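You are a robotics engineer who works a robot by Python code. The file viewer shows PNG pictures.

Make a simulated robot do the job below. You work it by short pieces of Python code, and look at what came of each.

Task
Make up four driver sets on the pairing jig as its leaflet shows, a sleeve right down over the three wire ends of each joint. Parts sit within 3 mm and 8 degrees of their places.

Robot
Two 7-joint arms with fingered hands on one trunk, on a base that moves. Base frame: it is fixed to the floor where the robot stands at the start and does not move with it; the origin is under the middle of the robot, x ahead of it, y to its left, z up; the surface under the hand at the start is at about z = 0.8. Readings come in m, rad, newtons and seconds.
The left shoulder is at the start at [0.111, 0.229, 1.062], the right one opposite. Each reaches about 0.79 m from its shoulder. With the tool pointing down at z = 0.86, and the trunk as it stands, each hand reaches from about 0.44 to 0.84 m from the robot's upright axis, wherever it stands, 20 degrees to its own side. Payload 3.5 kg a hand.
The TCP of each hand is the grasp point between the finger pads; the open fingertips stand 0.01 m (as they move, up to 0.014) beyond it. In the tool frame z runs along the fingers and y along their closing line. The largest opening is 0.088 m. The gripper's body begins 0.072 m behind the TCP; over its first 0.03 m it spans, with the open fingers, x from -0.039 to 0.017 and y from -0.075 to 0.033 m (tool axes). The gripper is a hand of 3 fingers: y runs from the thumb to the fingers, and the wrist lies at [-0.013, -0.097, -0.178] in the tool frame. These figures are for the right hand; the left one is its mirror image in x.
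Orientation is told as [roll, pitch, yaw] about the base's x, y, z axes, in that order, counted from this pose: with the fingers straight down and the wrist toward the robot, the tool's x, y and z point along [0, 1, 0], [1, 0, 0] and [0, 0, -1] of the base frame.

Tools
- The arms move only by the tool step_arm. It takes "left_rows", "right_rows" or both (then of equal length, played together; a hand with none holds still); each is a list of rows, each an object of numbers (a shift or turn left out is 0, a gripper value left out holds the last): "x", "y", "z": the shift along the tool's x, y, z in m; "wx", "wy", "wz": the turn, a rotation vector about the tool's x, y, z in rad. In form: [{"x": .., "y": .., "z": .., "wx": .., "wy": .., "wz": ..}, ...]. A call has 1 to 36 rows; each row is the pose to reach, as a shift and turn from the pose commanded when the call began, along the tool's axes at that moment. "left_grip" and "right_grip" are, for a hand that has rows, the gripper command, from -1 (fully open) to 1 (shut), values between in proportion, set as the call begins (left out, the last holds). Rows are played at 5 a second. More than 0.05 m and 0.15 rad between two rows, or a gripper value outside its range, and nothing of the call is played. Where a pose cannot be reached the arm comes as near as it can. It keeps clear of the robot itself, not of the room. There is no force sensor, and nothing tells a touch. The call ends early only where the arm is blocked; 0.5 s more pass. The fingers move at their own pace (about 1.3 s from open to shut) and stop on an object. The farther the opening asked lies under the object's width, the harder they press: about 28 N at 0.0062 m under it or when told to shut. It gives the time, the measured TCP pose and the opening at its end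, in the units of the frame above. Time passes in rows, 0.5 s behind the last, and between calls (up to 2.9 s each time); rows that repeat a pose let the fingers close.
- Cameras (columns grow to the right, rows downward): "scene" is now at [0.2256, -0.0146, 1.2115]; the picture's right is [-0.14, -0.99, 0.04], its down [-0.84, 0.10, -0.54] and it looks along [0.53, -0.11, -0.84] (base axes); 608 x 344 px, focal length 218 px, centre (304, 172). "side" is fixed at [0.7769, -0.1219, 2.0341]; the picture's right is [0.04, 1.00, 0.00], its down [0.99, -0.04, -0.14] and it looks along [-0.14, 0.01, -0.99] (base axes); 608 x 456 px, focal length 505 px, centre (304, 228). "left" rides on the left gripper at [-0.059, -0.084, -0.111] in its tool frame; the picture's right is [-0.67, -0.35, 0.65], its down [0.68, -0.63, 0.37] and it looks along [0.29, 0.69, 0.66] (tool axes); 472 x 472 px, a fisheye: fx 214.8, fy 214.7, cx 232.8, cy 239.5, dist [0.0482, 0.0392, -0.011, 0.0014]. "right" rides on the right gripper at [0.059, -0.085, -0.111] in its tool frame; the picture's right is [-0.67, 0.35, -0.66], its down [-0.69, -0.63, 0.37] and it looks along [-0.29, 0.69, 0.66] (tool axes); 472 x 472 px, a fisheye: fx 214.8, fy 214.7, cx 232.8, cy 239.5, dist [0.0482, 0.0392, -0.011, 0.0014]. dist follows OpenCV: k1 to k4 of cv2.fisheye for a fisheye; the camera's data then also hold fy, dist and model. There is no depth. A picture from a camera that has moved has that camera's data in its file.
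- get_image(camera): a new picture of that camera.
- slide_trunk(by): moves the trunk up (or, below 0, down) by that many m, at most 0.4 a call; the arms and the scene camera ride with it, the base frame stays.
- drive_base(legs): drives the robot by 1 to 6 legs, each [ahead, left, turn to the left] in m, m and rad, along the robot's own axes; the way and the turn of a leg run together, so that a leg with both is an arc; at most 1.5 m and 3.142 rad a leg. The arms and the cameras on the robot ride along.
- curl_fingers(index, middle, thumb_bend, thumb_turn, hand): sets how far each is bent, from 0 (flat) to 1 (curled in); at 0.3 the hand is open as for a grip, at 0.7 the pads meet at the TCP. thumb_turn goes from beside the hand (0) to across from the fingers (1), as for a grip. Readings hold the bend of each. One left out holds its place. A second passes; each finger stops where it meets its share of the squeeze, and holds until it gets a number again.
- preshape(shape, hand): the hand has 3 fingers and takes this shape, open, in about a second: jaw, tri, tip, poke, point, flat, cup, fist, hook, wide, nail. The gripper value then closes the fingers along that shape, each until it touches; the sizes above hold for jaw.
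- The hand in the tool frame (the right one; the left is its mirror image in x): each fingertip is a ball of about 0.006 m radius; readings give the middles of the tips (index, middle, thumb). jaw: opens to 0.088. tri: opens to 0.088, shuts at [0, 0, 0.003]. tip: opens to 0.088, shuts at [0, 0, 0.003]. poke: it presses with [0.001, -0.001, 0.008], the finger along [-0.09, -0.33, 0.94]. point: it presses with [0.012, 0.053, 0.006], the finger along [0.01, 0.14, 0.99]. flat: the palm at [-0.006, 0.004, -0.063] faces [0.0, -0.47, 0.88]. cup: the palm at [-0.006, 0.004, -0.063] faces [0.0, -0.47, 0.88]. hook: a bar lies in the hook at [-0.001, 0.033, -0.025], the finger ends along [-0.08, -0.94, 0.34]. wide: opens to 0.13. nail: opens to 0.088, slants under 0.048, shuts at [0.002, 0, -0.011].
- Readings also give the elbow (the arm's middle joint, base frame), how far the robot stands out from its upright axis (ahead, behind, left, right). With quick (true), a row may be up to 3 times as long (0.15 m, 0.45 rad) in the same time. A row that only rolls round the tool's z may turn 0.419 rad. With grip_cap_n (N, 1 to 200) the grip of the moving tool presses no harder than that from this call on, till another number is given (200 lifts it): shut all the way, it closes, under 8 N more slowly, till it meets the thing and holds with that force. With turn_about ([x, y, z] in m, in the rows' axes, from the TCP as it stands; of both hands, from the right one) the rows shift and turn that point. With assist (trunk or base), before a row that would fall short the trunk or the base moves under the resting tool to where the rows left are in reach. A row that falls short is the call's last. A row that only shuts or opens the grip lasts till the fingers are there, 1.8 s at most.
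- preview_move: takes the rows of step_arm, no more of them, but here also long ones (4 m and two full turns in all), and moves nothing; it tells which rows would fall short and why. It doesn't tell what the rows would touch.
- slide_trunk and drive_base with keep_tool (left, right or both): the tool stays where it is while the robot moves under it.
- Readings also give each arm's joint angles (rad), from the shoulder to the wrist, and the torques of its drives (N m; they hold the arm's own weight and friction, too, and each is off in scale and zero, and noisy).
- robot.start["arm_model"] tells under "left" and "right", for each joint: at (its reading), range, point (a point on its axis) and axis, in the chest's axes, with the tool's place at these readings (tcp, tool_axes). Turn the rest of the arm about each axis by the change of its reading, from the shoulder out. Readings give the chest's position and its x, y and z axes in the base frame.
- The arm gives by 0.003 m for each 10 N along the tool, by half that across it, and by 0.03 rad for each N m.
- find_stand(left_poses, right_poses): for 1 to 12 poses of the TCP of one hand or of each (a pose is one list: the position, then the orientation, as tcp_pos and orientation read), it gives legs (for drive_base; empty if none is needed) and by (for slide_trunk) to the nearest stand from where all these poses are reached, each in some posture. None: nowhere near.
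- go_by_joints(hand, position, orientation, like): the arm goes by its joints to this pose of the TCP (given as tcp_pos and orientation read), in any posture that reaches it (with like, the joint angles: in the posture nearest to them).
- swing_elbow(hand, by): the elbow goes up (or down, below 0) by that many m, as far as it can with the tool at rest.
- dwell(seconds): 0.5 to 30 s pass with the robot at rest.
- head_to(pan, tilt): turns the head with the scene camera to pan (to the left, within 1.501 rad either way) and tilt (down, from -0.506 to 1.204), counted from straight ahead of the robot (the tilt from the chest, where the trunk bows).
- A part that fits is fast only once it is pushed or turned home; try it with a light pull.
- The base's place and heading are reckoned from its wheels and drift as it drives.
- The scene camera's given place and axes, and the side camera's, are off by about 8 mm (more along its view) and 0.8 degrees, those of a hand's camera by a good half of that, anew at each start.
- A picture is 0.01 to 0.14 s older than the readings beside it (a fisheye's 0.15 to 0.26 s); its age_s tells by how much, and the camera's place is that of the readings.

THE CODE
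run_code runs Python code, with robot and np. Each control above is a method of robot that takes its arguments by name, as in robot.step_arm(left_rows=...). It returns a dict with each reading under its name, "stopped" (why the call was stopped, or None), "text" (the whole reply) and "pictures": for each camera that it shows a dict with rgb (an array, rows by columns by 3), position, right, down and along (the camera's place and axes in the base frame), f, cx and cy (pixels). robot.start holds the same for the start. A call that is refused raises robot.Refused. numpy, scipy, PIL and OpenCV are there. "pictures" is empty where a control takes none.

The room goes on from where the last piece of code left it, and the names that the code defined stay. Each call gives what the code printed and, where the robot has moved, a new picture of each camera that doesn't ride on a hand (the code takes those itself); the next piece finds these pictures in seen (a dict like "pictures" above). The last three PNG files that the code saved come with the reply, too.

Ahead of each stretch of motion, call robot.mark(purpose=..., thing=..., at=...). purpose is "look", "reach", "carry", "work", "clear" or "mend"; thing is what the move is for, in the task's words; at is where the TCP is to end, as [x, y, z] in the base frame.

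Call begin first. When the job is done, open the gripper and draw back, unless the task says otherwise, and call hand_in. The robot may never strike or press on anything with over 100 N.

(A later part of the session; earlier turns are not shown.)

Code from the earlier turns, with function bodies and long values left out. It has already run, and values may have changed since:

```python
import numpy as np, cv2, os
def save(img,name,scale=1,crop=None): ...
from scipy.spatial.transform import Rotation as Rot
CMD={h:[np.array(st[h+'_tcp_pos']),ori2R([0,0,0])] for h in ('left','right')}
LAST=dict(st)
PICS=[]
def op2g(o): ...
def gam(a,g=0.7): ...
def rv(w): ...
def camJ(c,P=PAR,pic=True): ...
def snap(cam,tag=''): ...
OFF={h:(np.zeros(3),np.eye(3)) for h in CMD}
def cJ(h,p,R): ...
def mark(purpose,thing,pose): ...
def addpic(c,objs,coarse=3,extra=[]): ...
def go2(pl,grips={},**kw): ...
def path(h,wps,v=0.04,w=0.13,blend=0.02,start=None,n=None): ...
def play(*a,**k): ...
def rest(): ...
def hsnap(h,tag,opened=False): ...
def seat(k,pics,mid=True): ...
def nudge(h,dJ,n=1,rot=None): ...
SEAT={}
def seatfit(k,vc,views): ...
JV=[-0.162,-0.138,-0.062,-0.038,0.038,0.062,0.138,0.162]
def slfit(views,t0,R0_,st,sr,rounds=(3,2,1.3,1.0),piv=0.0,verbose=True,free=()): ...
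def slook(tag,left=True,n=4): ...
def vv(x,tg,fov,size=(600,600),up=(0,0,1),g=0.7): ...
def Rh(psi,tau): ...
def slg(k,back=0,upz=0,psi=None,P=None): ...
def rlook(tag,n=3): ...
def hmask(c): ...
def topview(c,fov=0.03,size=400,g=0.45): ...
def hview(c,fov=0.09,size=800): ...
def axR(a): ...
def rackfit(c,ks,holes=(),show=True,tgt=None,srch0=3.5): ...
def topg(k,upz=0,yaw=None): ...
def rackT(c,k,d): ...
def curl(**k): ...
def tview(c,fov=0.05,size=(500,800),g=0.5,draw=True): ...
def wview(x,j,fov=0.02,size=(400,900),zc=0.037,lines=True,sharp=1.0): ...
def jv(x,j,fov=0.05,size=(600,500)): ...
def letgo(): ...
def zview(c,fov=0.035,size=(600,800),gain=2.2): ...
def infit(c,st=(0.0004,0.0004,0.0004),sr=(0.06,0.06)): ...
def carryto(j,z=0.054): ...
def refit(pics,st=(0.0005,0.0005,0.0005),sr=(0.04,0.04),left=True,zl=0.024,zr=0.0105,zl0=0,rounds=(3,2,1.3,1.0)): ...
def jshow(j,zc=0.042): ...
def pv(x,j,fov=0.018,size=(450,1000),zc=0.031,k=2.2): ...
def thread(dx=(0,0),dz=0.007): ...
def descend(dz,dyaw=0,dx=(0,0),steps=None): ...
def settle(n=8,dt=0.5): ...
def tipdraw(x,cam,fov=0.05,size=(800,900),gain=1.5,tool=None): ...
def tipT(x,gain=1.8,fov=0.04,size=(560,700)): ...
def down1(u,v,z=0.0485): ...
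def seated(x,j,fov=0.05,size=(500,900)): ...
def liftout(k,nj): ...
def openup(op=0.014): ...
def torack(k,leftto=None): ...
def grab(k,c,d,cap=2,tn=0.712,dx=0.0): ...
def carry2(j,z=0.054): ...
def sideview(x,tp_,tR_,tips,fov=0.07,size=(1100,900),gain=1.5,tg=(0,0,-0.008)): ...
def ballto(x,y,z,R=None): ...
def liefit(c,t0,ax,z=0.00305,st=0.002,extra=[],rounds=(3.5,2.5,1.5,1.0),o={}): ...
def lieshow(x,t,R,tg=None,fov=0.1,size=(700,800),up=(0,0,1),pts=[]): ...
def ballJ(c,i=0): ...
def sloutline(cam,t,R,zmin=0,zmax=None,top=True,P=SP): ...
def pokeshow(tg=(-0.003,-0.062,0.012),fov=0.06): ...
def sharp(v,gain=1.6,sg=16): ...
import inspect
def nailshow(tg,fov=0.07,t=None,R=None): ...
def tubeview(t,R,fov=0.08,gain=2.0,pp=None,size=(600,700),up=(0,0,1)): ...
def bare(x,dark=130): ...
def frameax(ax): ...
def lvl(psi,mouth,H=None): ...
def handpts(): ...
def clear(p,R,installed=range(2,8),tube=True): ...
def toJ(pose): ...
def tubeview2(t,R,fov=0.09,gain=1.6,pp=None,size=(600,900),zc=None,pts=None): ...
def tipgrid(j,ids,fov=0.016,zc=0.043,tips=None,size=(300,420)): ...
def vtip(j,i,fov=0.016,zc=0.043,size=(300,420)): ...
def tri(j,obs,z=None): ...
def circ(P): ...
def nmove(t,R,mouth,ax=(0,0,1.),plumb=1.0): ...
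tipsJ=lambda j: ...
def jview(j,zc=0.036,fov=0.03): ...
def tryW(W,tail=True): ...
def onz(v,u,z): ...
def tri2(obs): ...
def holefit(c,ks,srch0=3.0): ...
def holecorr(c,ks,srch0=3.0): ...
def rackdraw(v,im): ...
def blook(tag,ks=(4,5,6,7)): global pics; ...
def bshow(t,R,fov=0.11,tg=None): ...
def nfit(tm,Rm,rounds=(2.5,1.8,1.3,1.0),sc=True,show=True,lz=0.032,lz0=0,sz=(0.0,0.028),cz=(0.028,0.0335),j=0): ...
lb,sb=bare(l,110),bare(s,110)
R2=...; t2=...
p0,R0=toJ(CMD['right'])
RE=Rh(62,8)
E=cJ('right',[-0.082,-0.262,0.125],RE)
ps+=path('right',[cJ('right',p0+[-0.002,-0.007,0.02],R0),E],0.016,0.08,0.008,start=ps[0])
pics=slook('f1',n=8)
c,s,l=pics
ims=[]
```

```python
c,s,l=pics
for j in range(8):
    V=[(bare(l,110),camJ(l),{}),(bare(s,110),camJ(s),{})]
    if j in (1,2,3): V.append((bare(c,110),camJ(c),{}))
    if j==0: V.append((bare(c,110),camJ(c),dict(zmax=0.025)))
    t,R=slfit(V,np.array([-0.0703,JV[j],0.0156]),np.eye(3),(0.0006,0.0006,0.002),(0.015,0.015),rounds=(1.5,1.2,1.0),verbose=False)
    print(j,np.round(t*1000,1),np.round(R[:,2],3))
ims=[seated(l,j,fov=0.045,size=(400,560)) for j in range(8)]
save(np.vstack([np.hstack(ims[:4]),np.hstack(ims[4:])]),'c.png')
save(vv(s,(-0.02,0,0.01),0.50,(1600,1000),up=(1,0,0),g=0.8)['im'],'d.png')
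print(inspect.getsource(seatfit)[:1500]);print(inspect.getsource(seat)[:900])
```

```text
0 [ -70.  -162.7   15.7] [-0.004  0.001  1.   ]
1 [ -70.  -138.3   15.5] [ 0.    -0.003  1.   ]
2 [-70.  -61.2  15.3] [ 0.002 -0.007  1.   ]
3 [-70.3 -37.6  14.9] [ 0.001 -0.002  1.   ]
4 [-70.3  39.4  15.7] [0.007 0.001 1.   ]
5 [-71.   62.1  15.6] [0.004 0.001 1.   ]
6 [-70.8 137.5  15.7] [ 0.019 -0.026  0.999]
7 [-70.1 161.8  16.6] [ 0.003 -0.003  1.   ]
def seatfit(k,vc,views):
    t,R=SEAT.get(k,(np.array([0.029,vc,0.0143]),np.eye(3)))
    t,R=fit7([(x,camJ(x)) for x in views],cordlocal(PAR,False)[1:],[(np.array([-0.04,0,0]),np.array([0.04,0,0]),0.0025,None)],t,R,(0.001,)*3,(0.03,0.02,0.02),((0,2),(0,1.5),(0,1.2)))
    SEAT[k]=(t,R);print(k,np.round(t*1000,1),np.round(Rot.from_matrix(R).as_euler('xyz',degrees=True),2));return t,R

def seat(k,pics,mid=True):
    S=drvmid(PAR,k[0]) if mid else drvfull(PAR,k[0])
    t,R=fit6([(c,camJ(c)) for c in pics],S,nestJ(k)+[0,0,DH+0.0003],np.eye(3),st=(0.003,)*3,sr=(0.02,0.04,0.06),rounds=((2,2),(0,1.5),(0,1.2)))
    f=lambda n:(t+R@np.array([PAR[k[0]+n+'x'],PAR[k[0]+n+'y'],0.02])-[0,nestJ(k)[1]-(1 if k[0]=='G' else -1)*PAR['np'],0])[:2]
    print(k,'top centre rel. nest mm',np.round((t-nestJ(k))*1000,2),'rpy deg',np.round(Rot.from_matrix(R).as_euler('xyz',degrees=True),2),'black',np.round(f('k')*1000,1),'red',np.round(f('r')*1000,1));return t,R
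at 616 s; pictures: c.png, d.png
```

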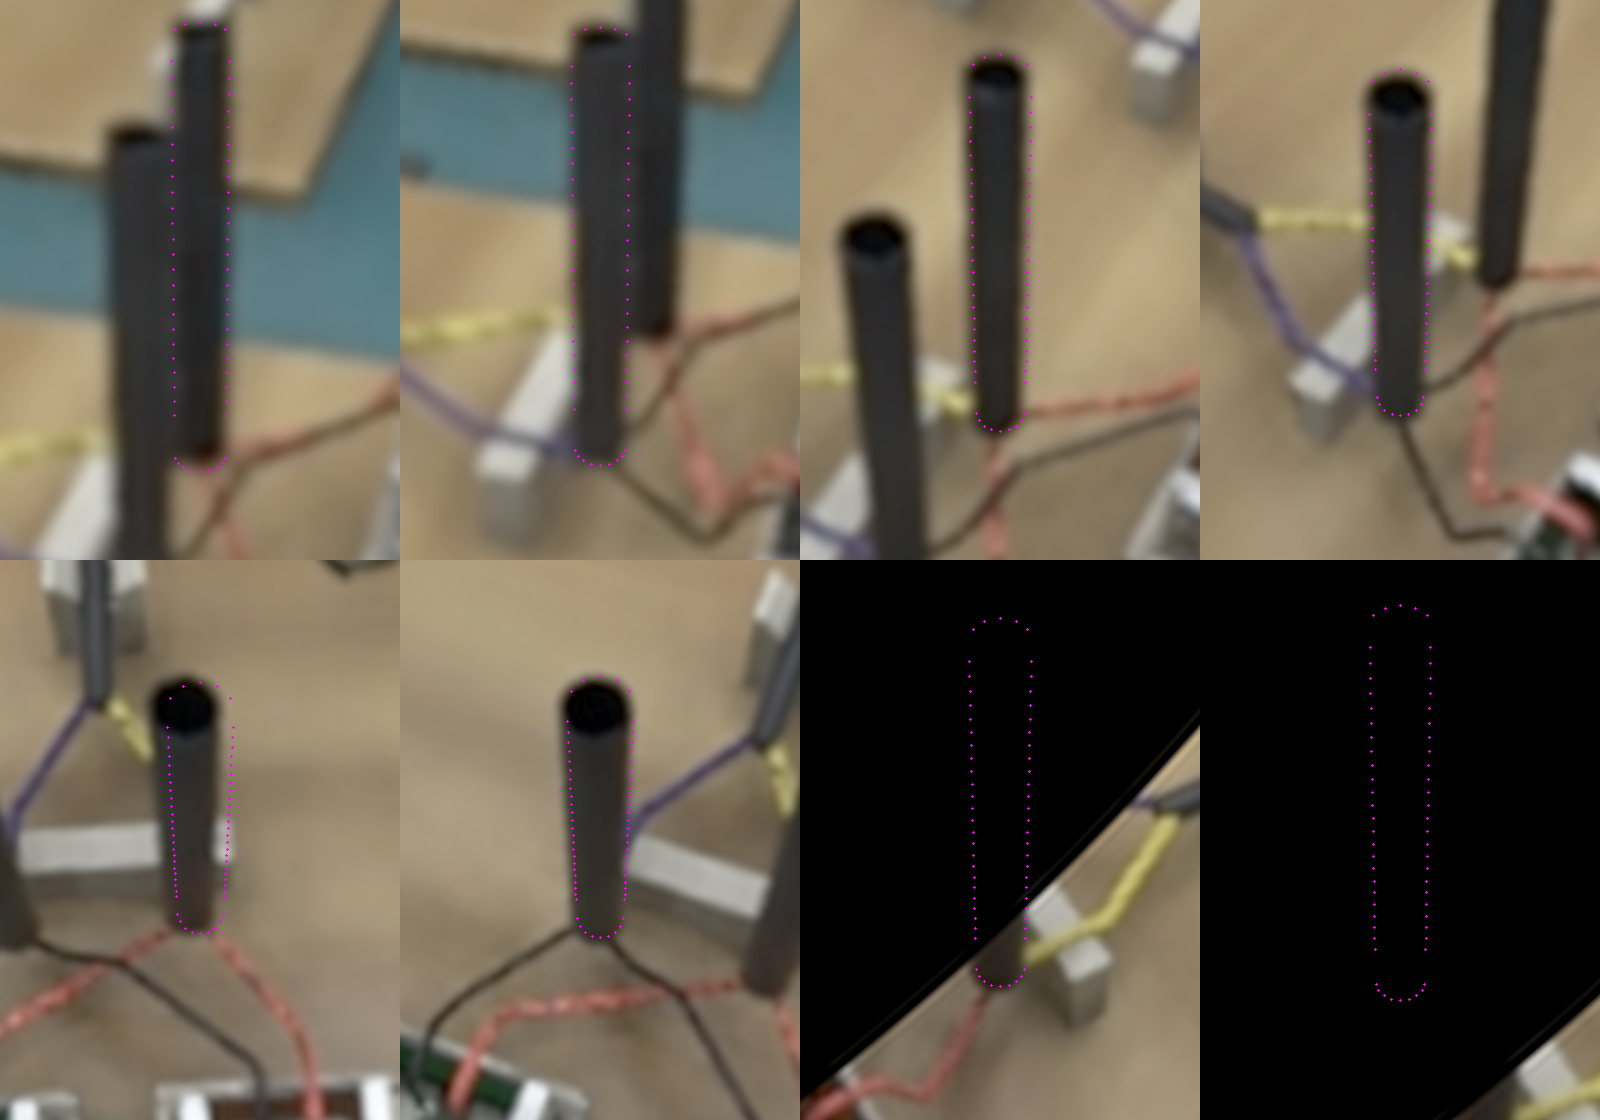

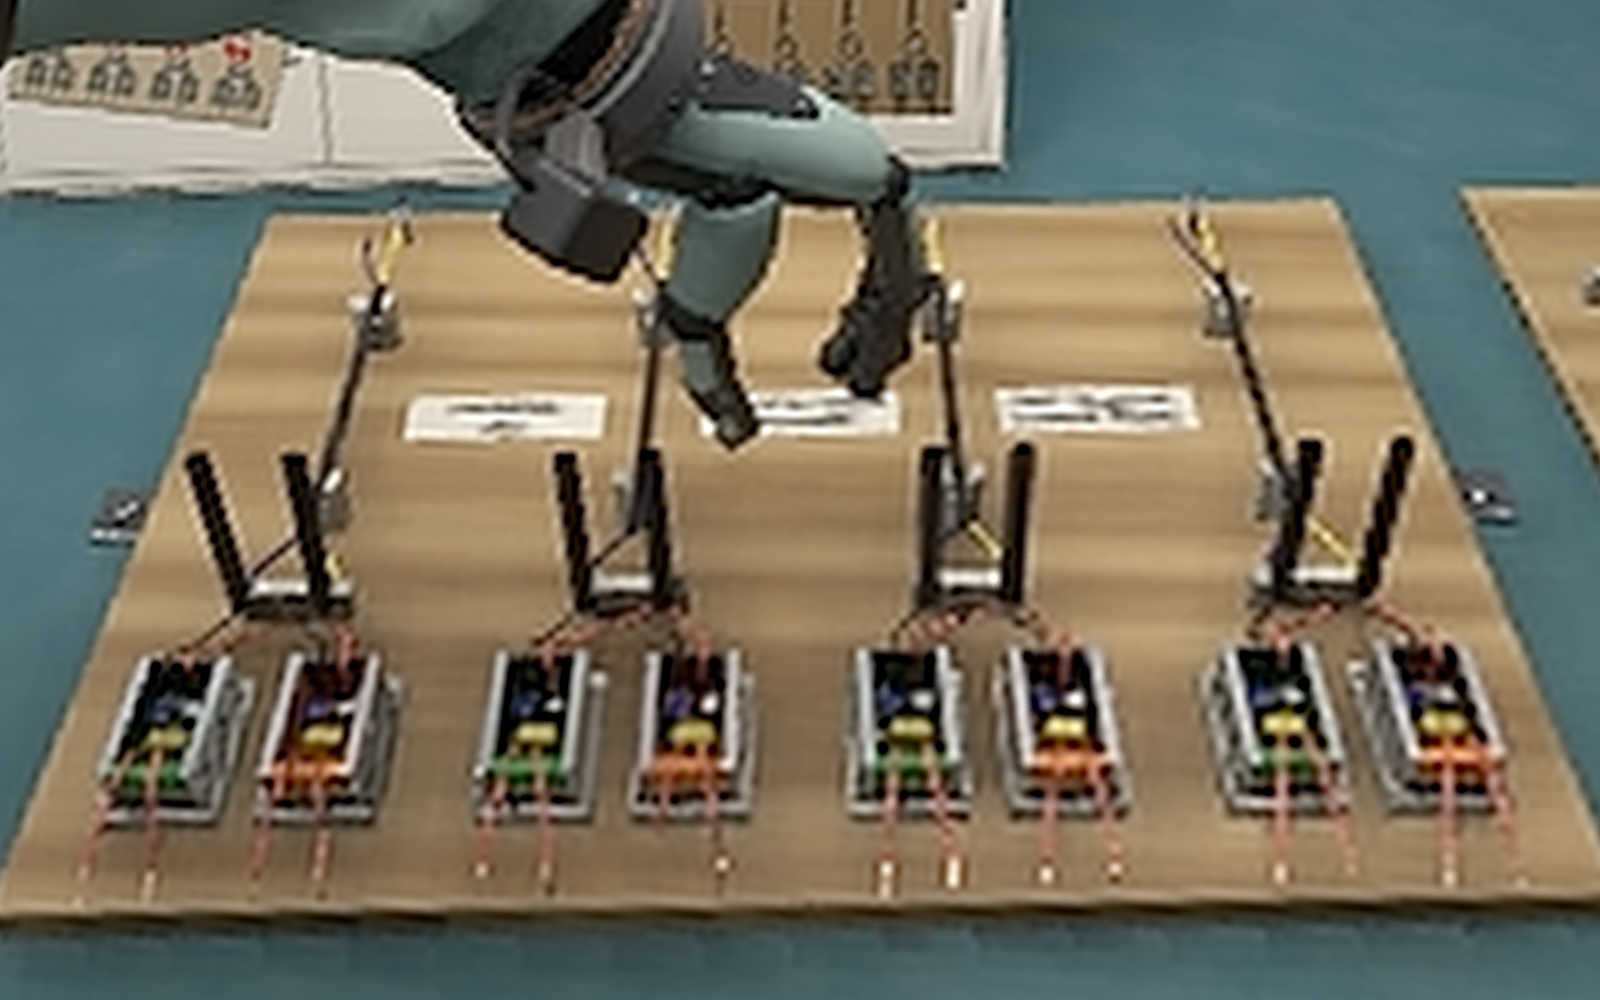

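```python
old={k:(v[0].copy(),v[1].copy()) for k,v in SEAT.items()}
for k in old: print('before',k,np.round(old[k][0]*1000,1),np.round(Rot.from_matrix(old[k][1]).as_euler('xyz',degrees=True),2))
for k in old:
    if isinstance(k,(int,np.integer)) or str(k).lower().startswith(('c','k')):
        try: seatfit(k,old[k][0][1],[s,l,c])
        except Exception as e: print(k,'ERR',e)
ims=[vv(l,(0.0,v_,0.012),0.16,(800,450),up=(0,0,1))['im'] for v_ in (-0.05,-0.15)]+[vv(l,(0.12,v_,0.012),0.10,(800,450),up=(0,0,1))['im'] for v_ in (-0.05,-0.15)]
save(np.vstack([np.hstack(ims[:2]),np.hstack(ims[2:])]),'c.png')
```

```text
before 1 [ 29.3 150.5  14.5] [-1.44 -0.01 -0.03]
before 2 [29.7 49.8 14.1] [-2.07  0.21 -0.35]
before 3 [ 29.7 -49.9  14.3] [-1.31 -0.06 -0.05]
before 4 [  29.5 -150.9   13.8] [-0.84  0.17 -0.07]
fit7 n 80 [18, 20, 15] med 0.16 dx [ 0.73  0.89 -1.68 12.21 -4.98 -2.15] sig [ 0.39  0.24  0.31 22.6   3.72  2.49]
1 [ 30.  151.3  12.8] [-0.74 -0.3  -0.14]
fit7 n 94 [19, 18, 19] med 0.09 dx [-0.02  0.15 -0.93  4.96 -2.09 -0.31] sig [ 0.3   0.08  0.19 25.24  2.72  1.61]
2 [29.7 49.9 13.2] [-1.79  0.09 -0.36]
fit7 n 72 [19, 5, 18] med 0.07 dx [ 0.02  0.23 -0.75 -2.69  5.2   1.21] sig [ 0.31  0.15  0.16 18.22  2.67  2.34]
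3 [ 29.8 -49.7  13.5] [-1.46  0.24  0.02]
fit7 n 74 [19, 19, 5] med 0.05 dx [  0.03   0.62   0.36 -12.61  -1.97   4.71] sig [ 0.4   0.16  0.17 16.17  2.53  2.44]
4 [  29.5 -150.2   14.1] [-1.57  0.07  0.2 ]
at 616 s; pictures: c.png
```

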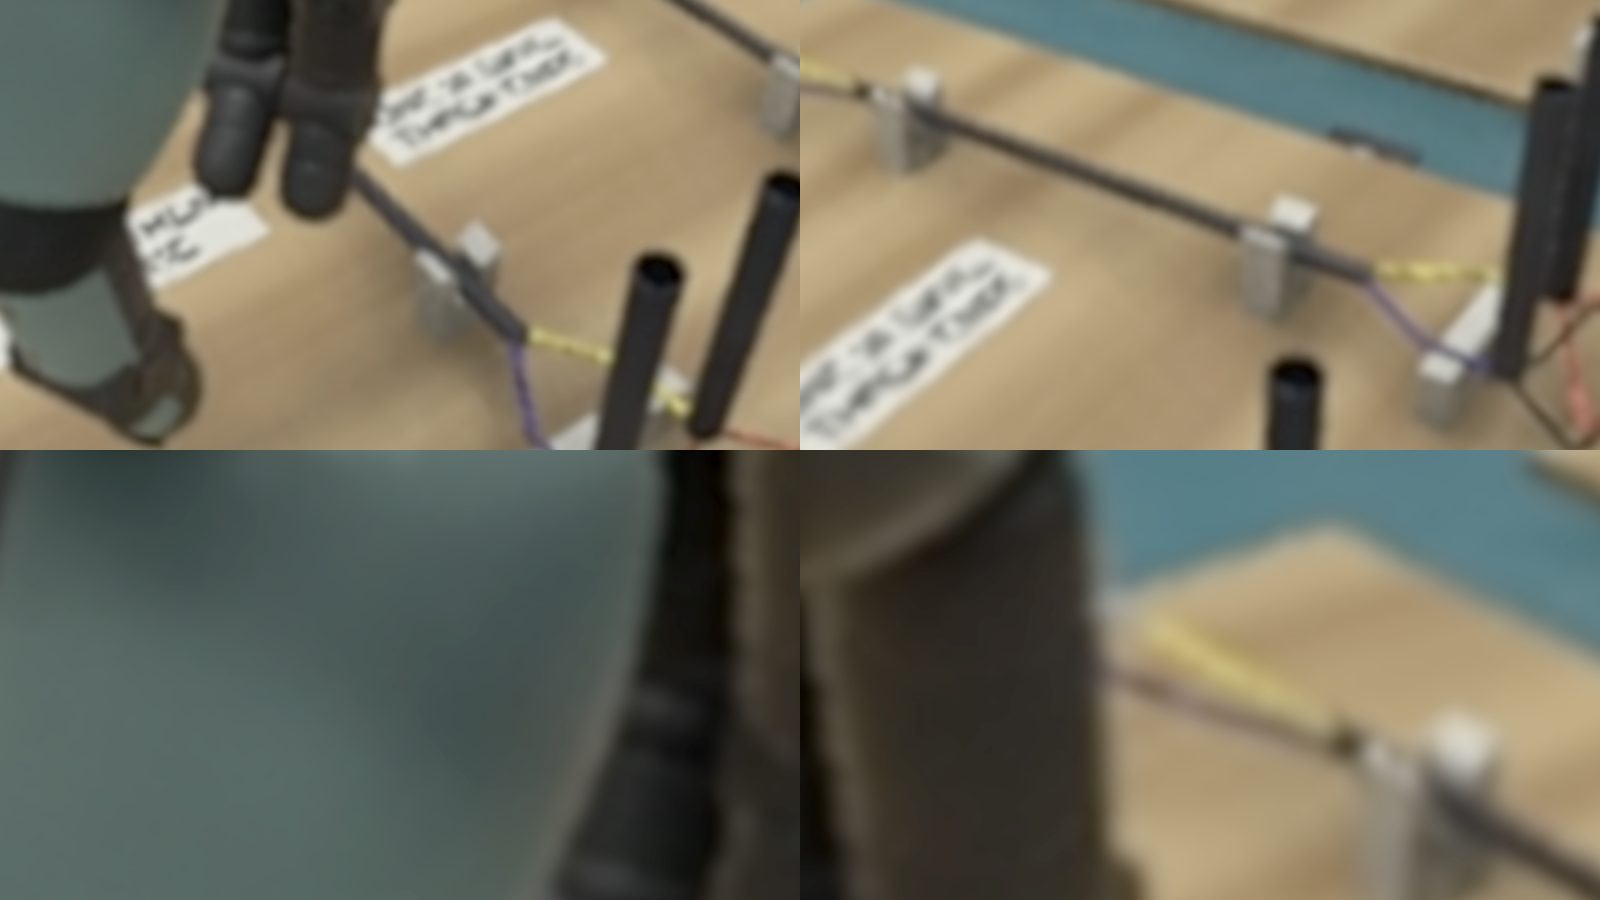

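```python
W=[nudge('left',[0.003,0,0.045]),nudge('left',[-0.01,0.06,0.085]),nudge('left',[-0.05,0.24,0.09],rot=[0,0,np.radians(15)])]
ps=path('left',W,0.022,0.1,0.012);print(len(ps))
mark('clear','finished driver sets',W[-1])
r=go2({'left':ps},{'left':-1.0})
rest()
l=hsnap('left','f2');addpic(l,['jig'],3);s=snap('scene','f2');addpic(s,['jig'],2)
for x in (l,s): x['avg']=np.mean([x['rgb'].astype(np.float32)]+[robot.get_image(camera=x['cam'])['pictures'][x['cam']]['rgb'].astype(np.float32) for i in range(5)],0)
for j in range(8):
    t,R=slfit([(bare(l,110),camJ(l),{}),(bare(s,110),camJ(s),{})],np.array([-0.0703,JV[j],0.0156]),np.eye(3),(0.0006,0.0006,0.002),(0.015,0.015),rounds=(1.5,1.2,1.0),verbose=False)
    print(j,np.round(t*1000,1),np.round(R[:,2],3))
save(np.hstack([seated(l,j,fov=0.045,size=(400,560)) for j in (7,6,5,4)]),'c.png')
save(vv(s,(0.02,0,0.03),0.56,(1600,1200),up=(1,0,0),g=0.8)['im'],'d.png')
print(LAST['left_opening'],LAST['right_opening'])
```

```text
15
left t 619.6 tcp [0.473  0.0396 0.9587] ori [ 0.001  0.003 -0.475] err mm [-1.3 -0.3 -1.5] rot mrad [2. 2. 6.] open 0.0827
532 f2 {'jig': (190, 0.1)} [-0.55  0.27 -0.09 -0.3   0.98 -0.05]
533 f2 {'jig': (176, 0.08)} [ 0.14 -0.06  0.2  -0.82  0.67 -0.4 ]
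0 [ -70.2 -162.5   15.3] [ 0.003 -0.001  1.   ]
1 [ -69.8 -138.1   15. ] [ 0.007 -0.008  1.   ]
2 [-70.1 -61.2  15.6] [ 0.007 -0.007  1.   ]
3 [-70.2 -37.3  14.6] [ 0.013 -0.004  1.   ]
4 [-69.6  39.1  15.8] [-0.005  0.013  1.   ]
5 [-70.6  62.1  15.2] [0.002 0.002 1.   ]
6 [-70.4 137.7  15.5] [ 0.012 -0.033  0.999]
7 [-69.9 162.   15.7] [0.012 0.002 1.   ]
0.0827 0.0826
at 620 s; pictures: scene, side, c.png, d.png
```

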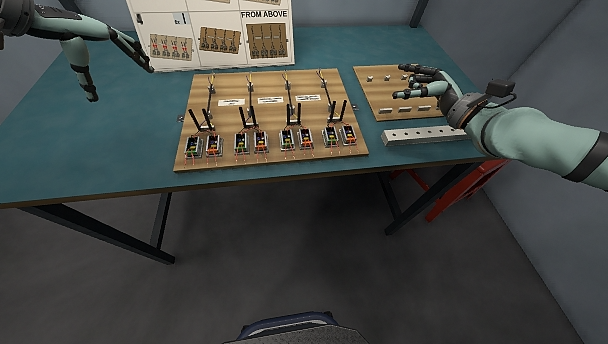

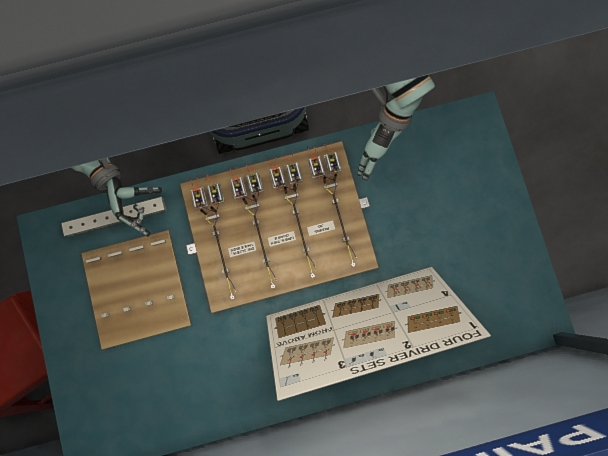

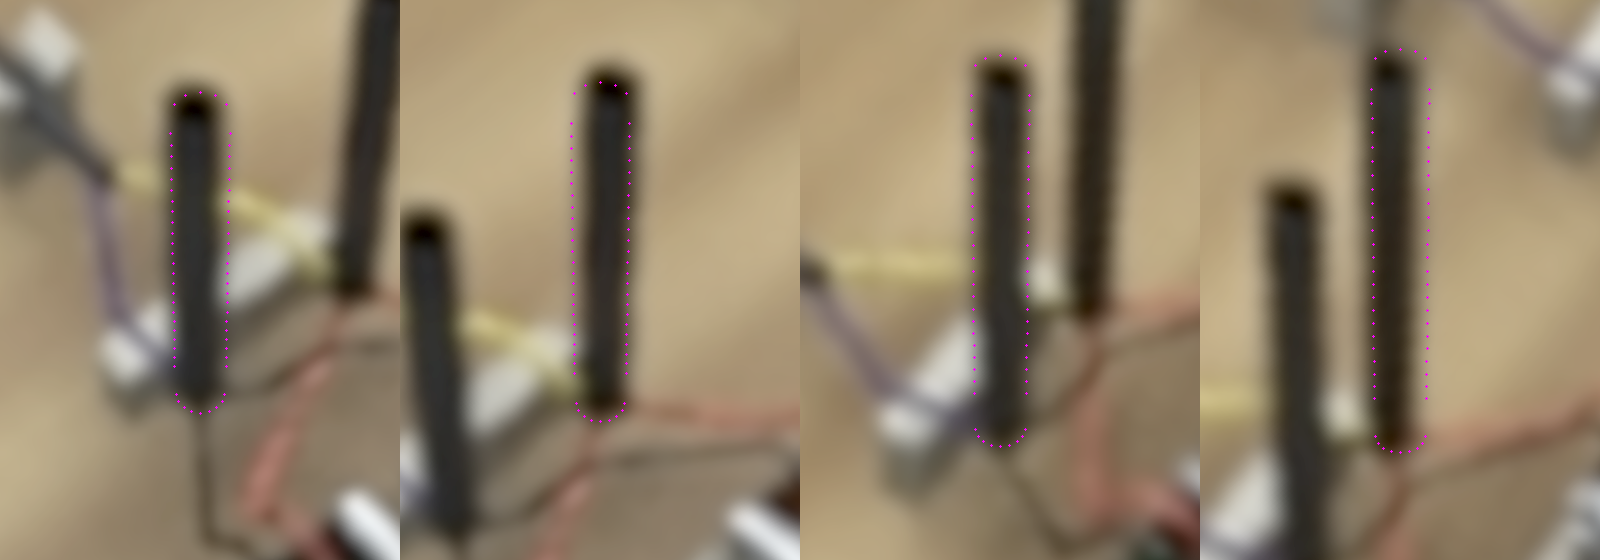

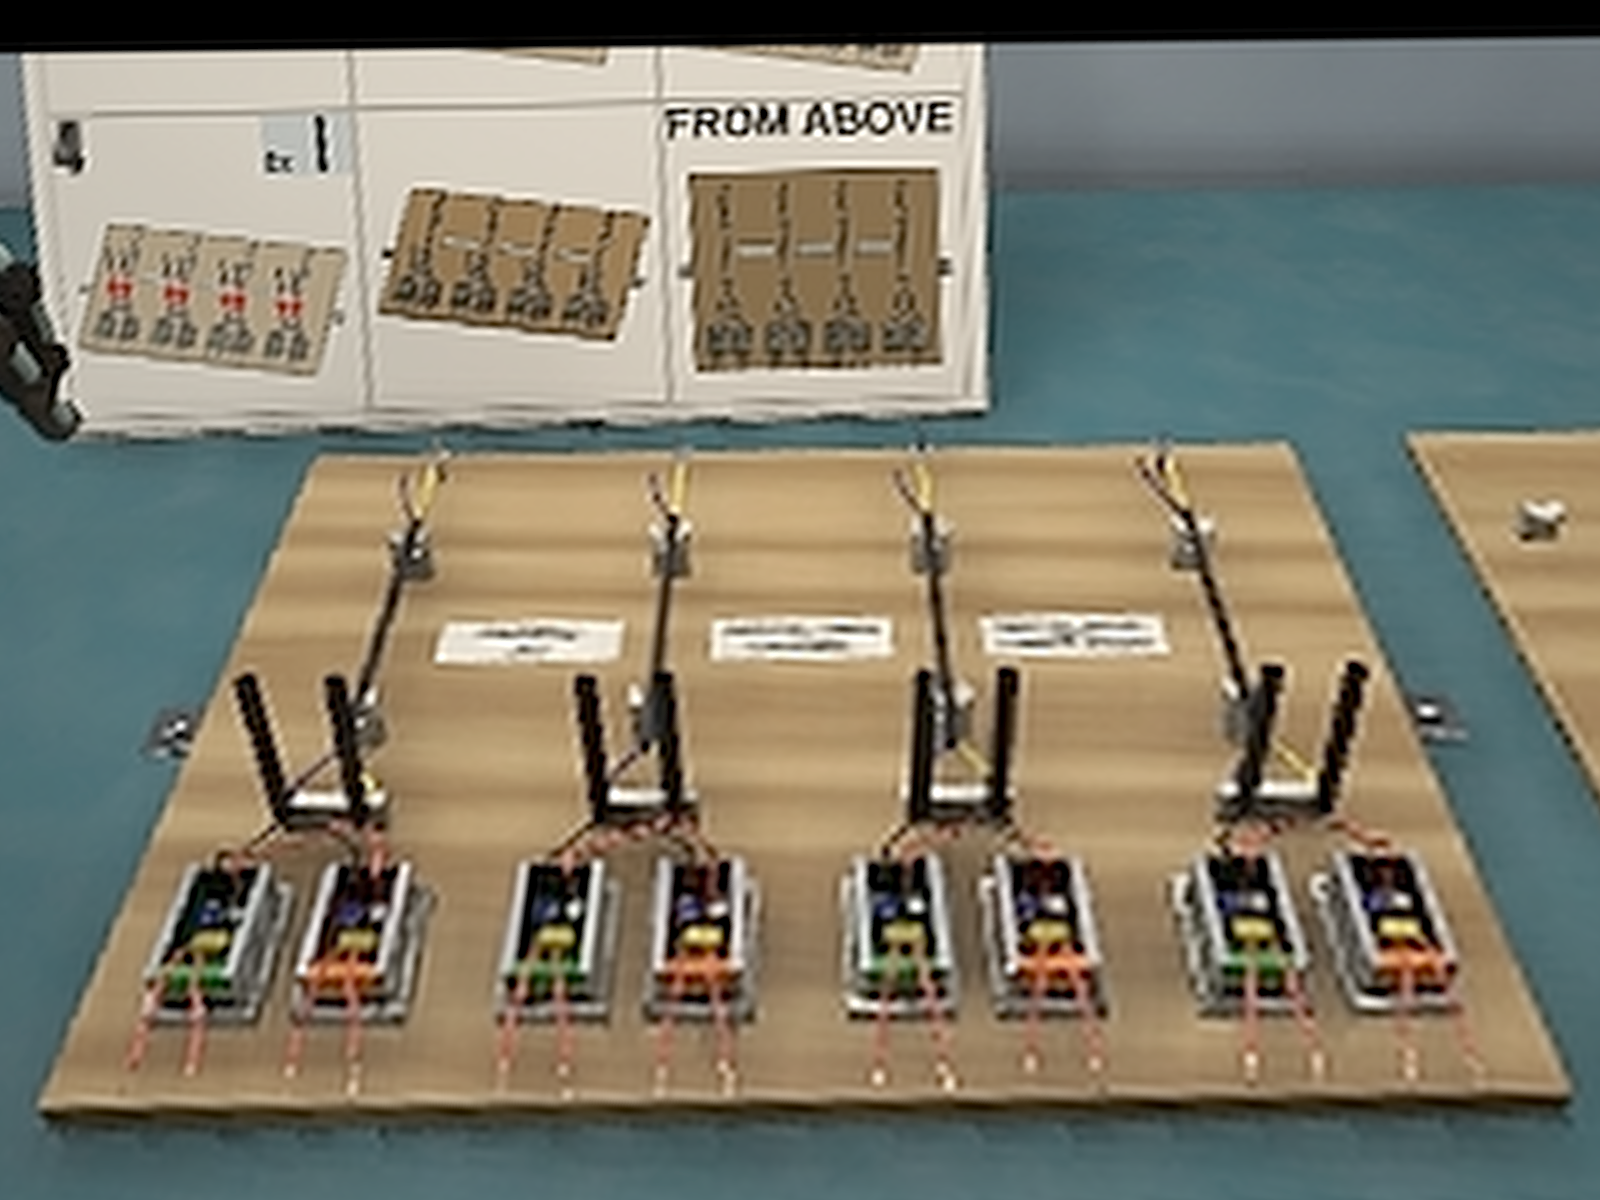

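Request:
hand_in()

```text
Handed in.
```

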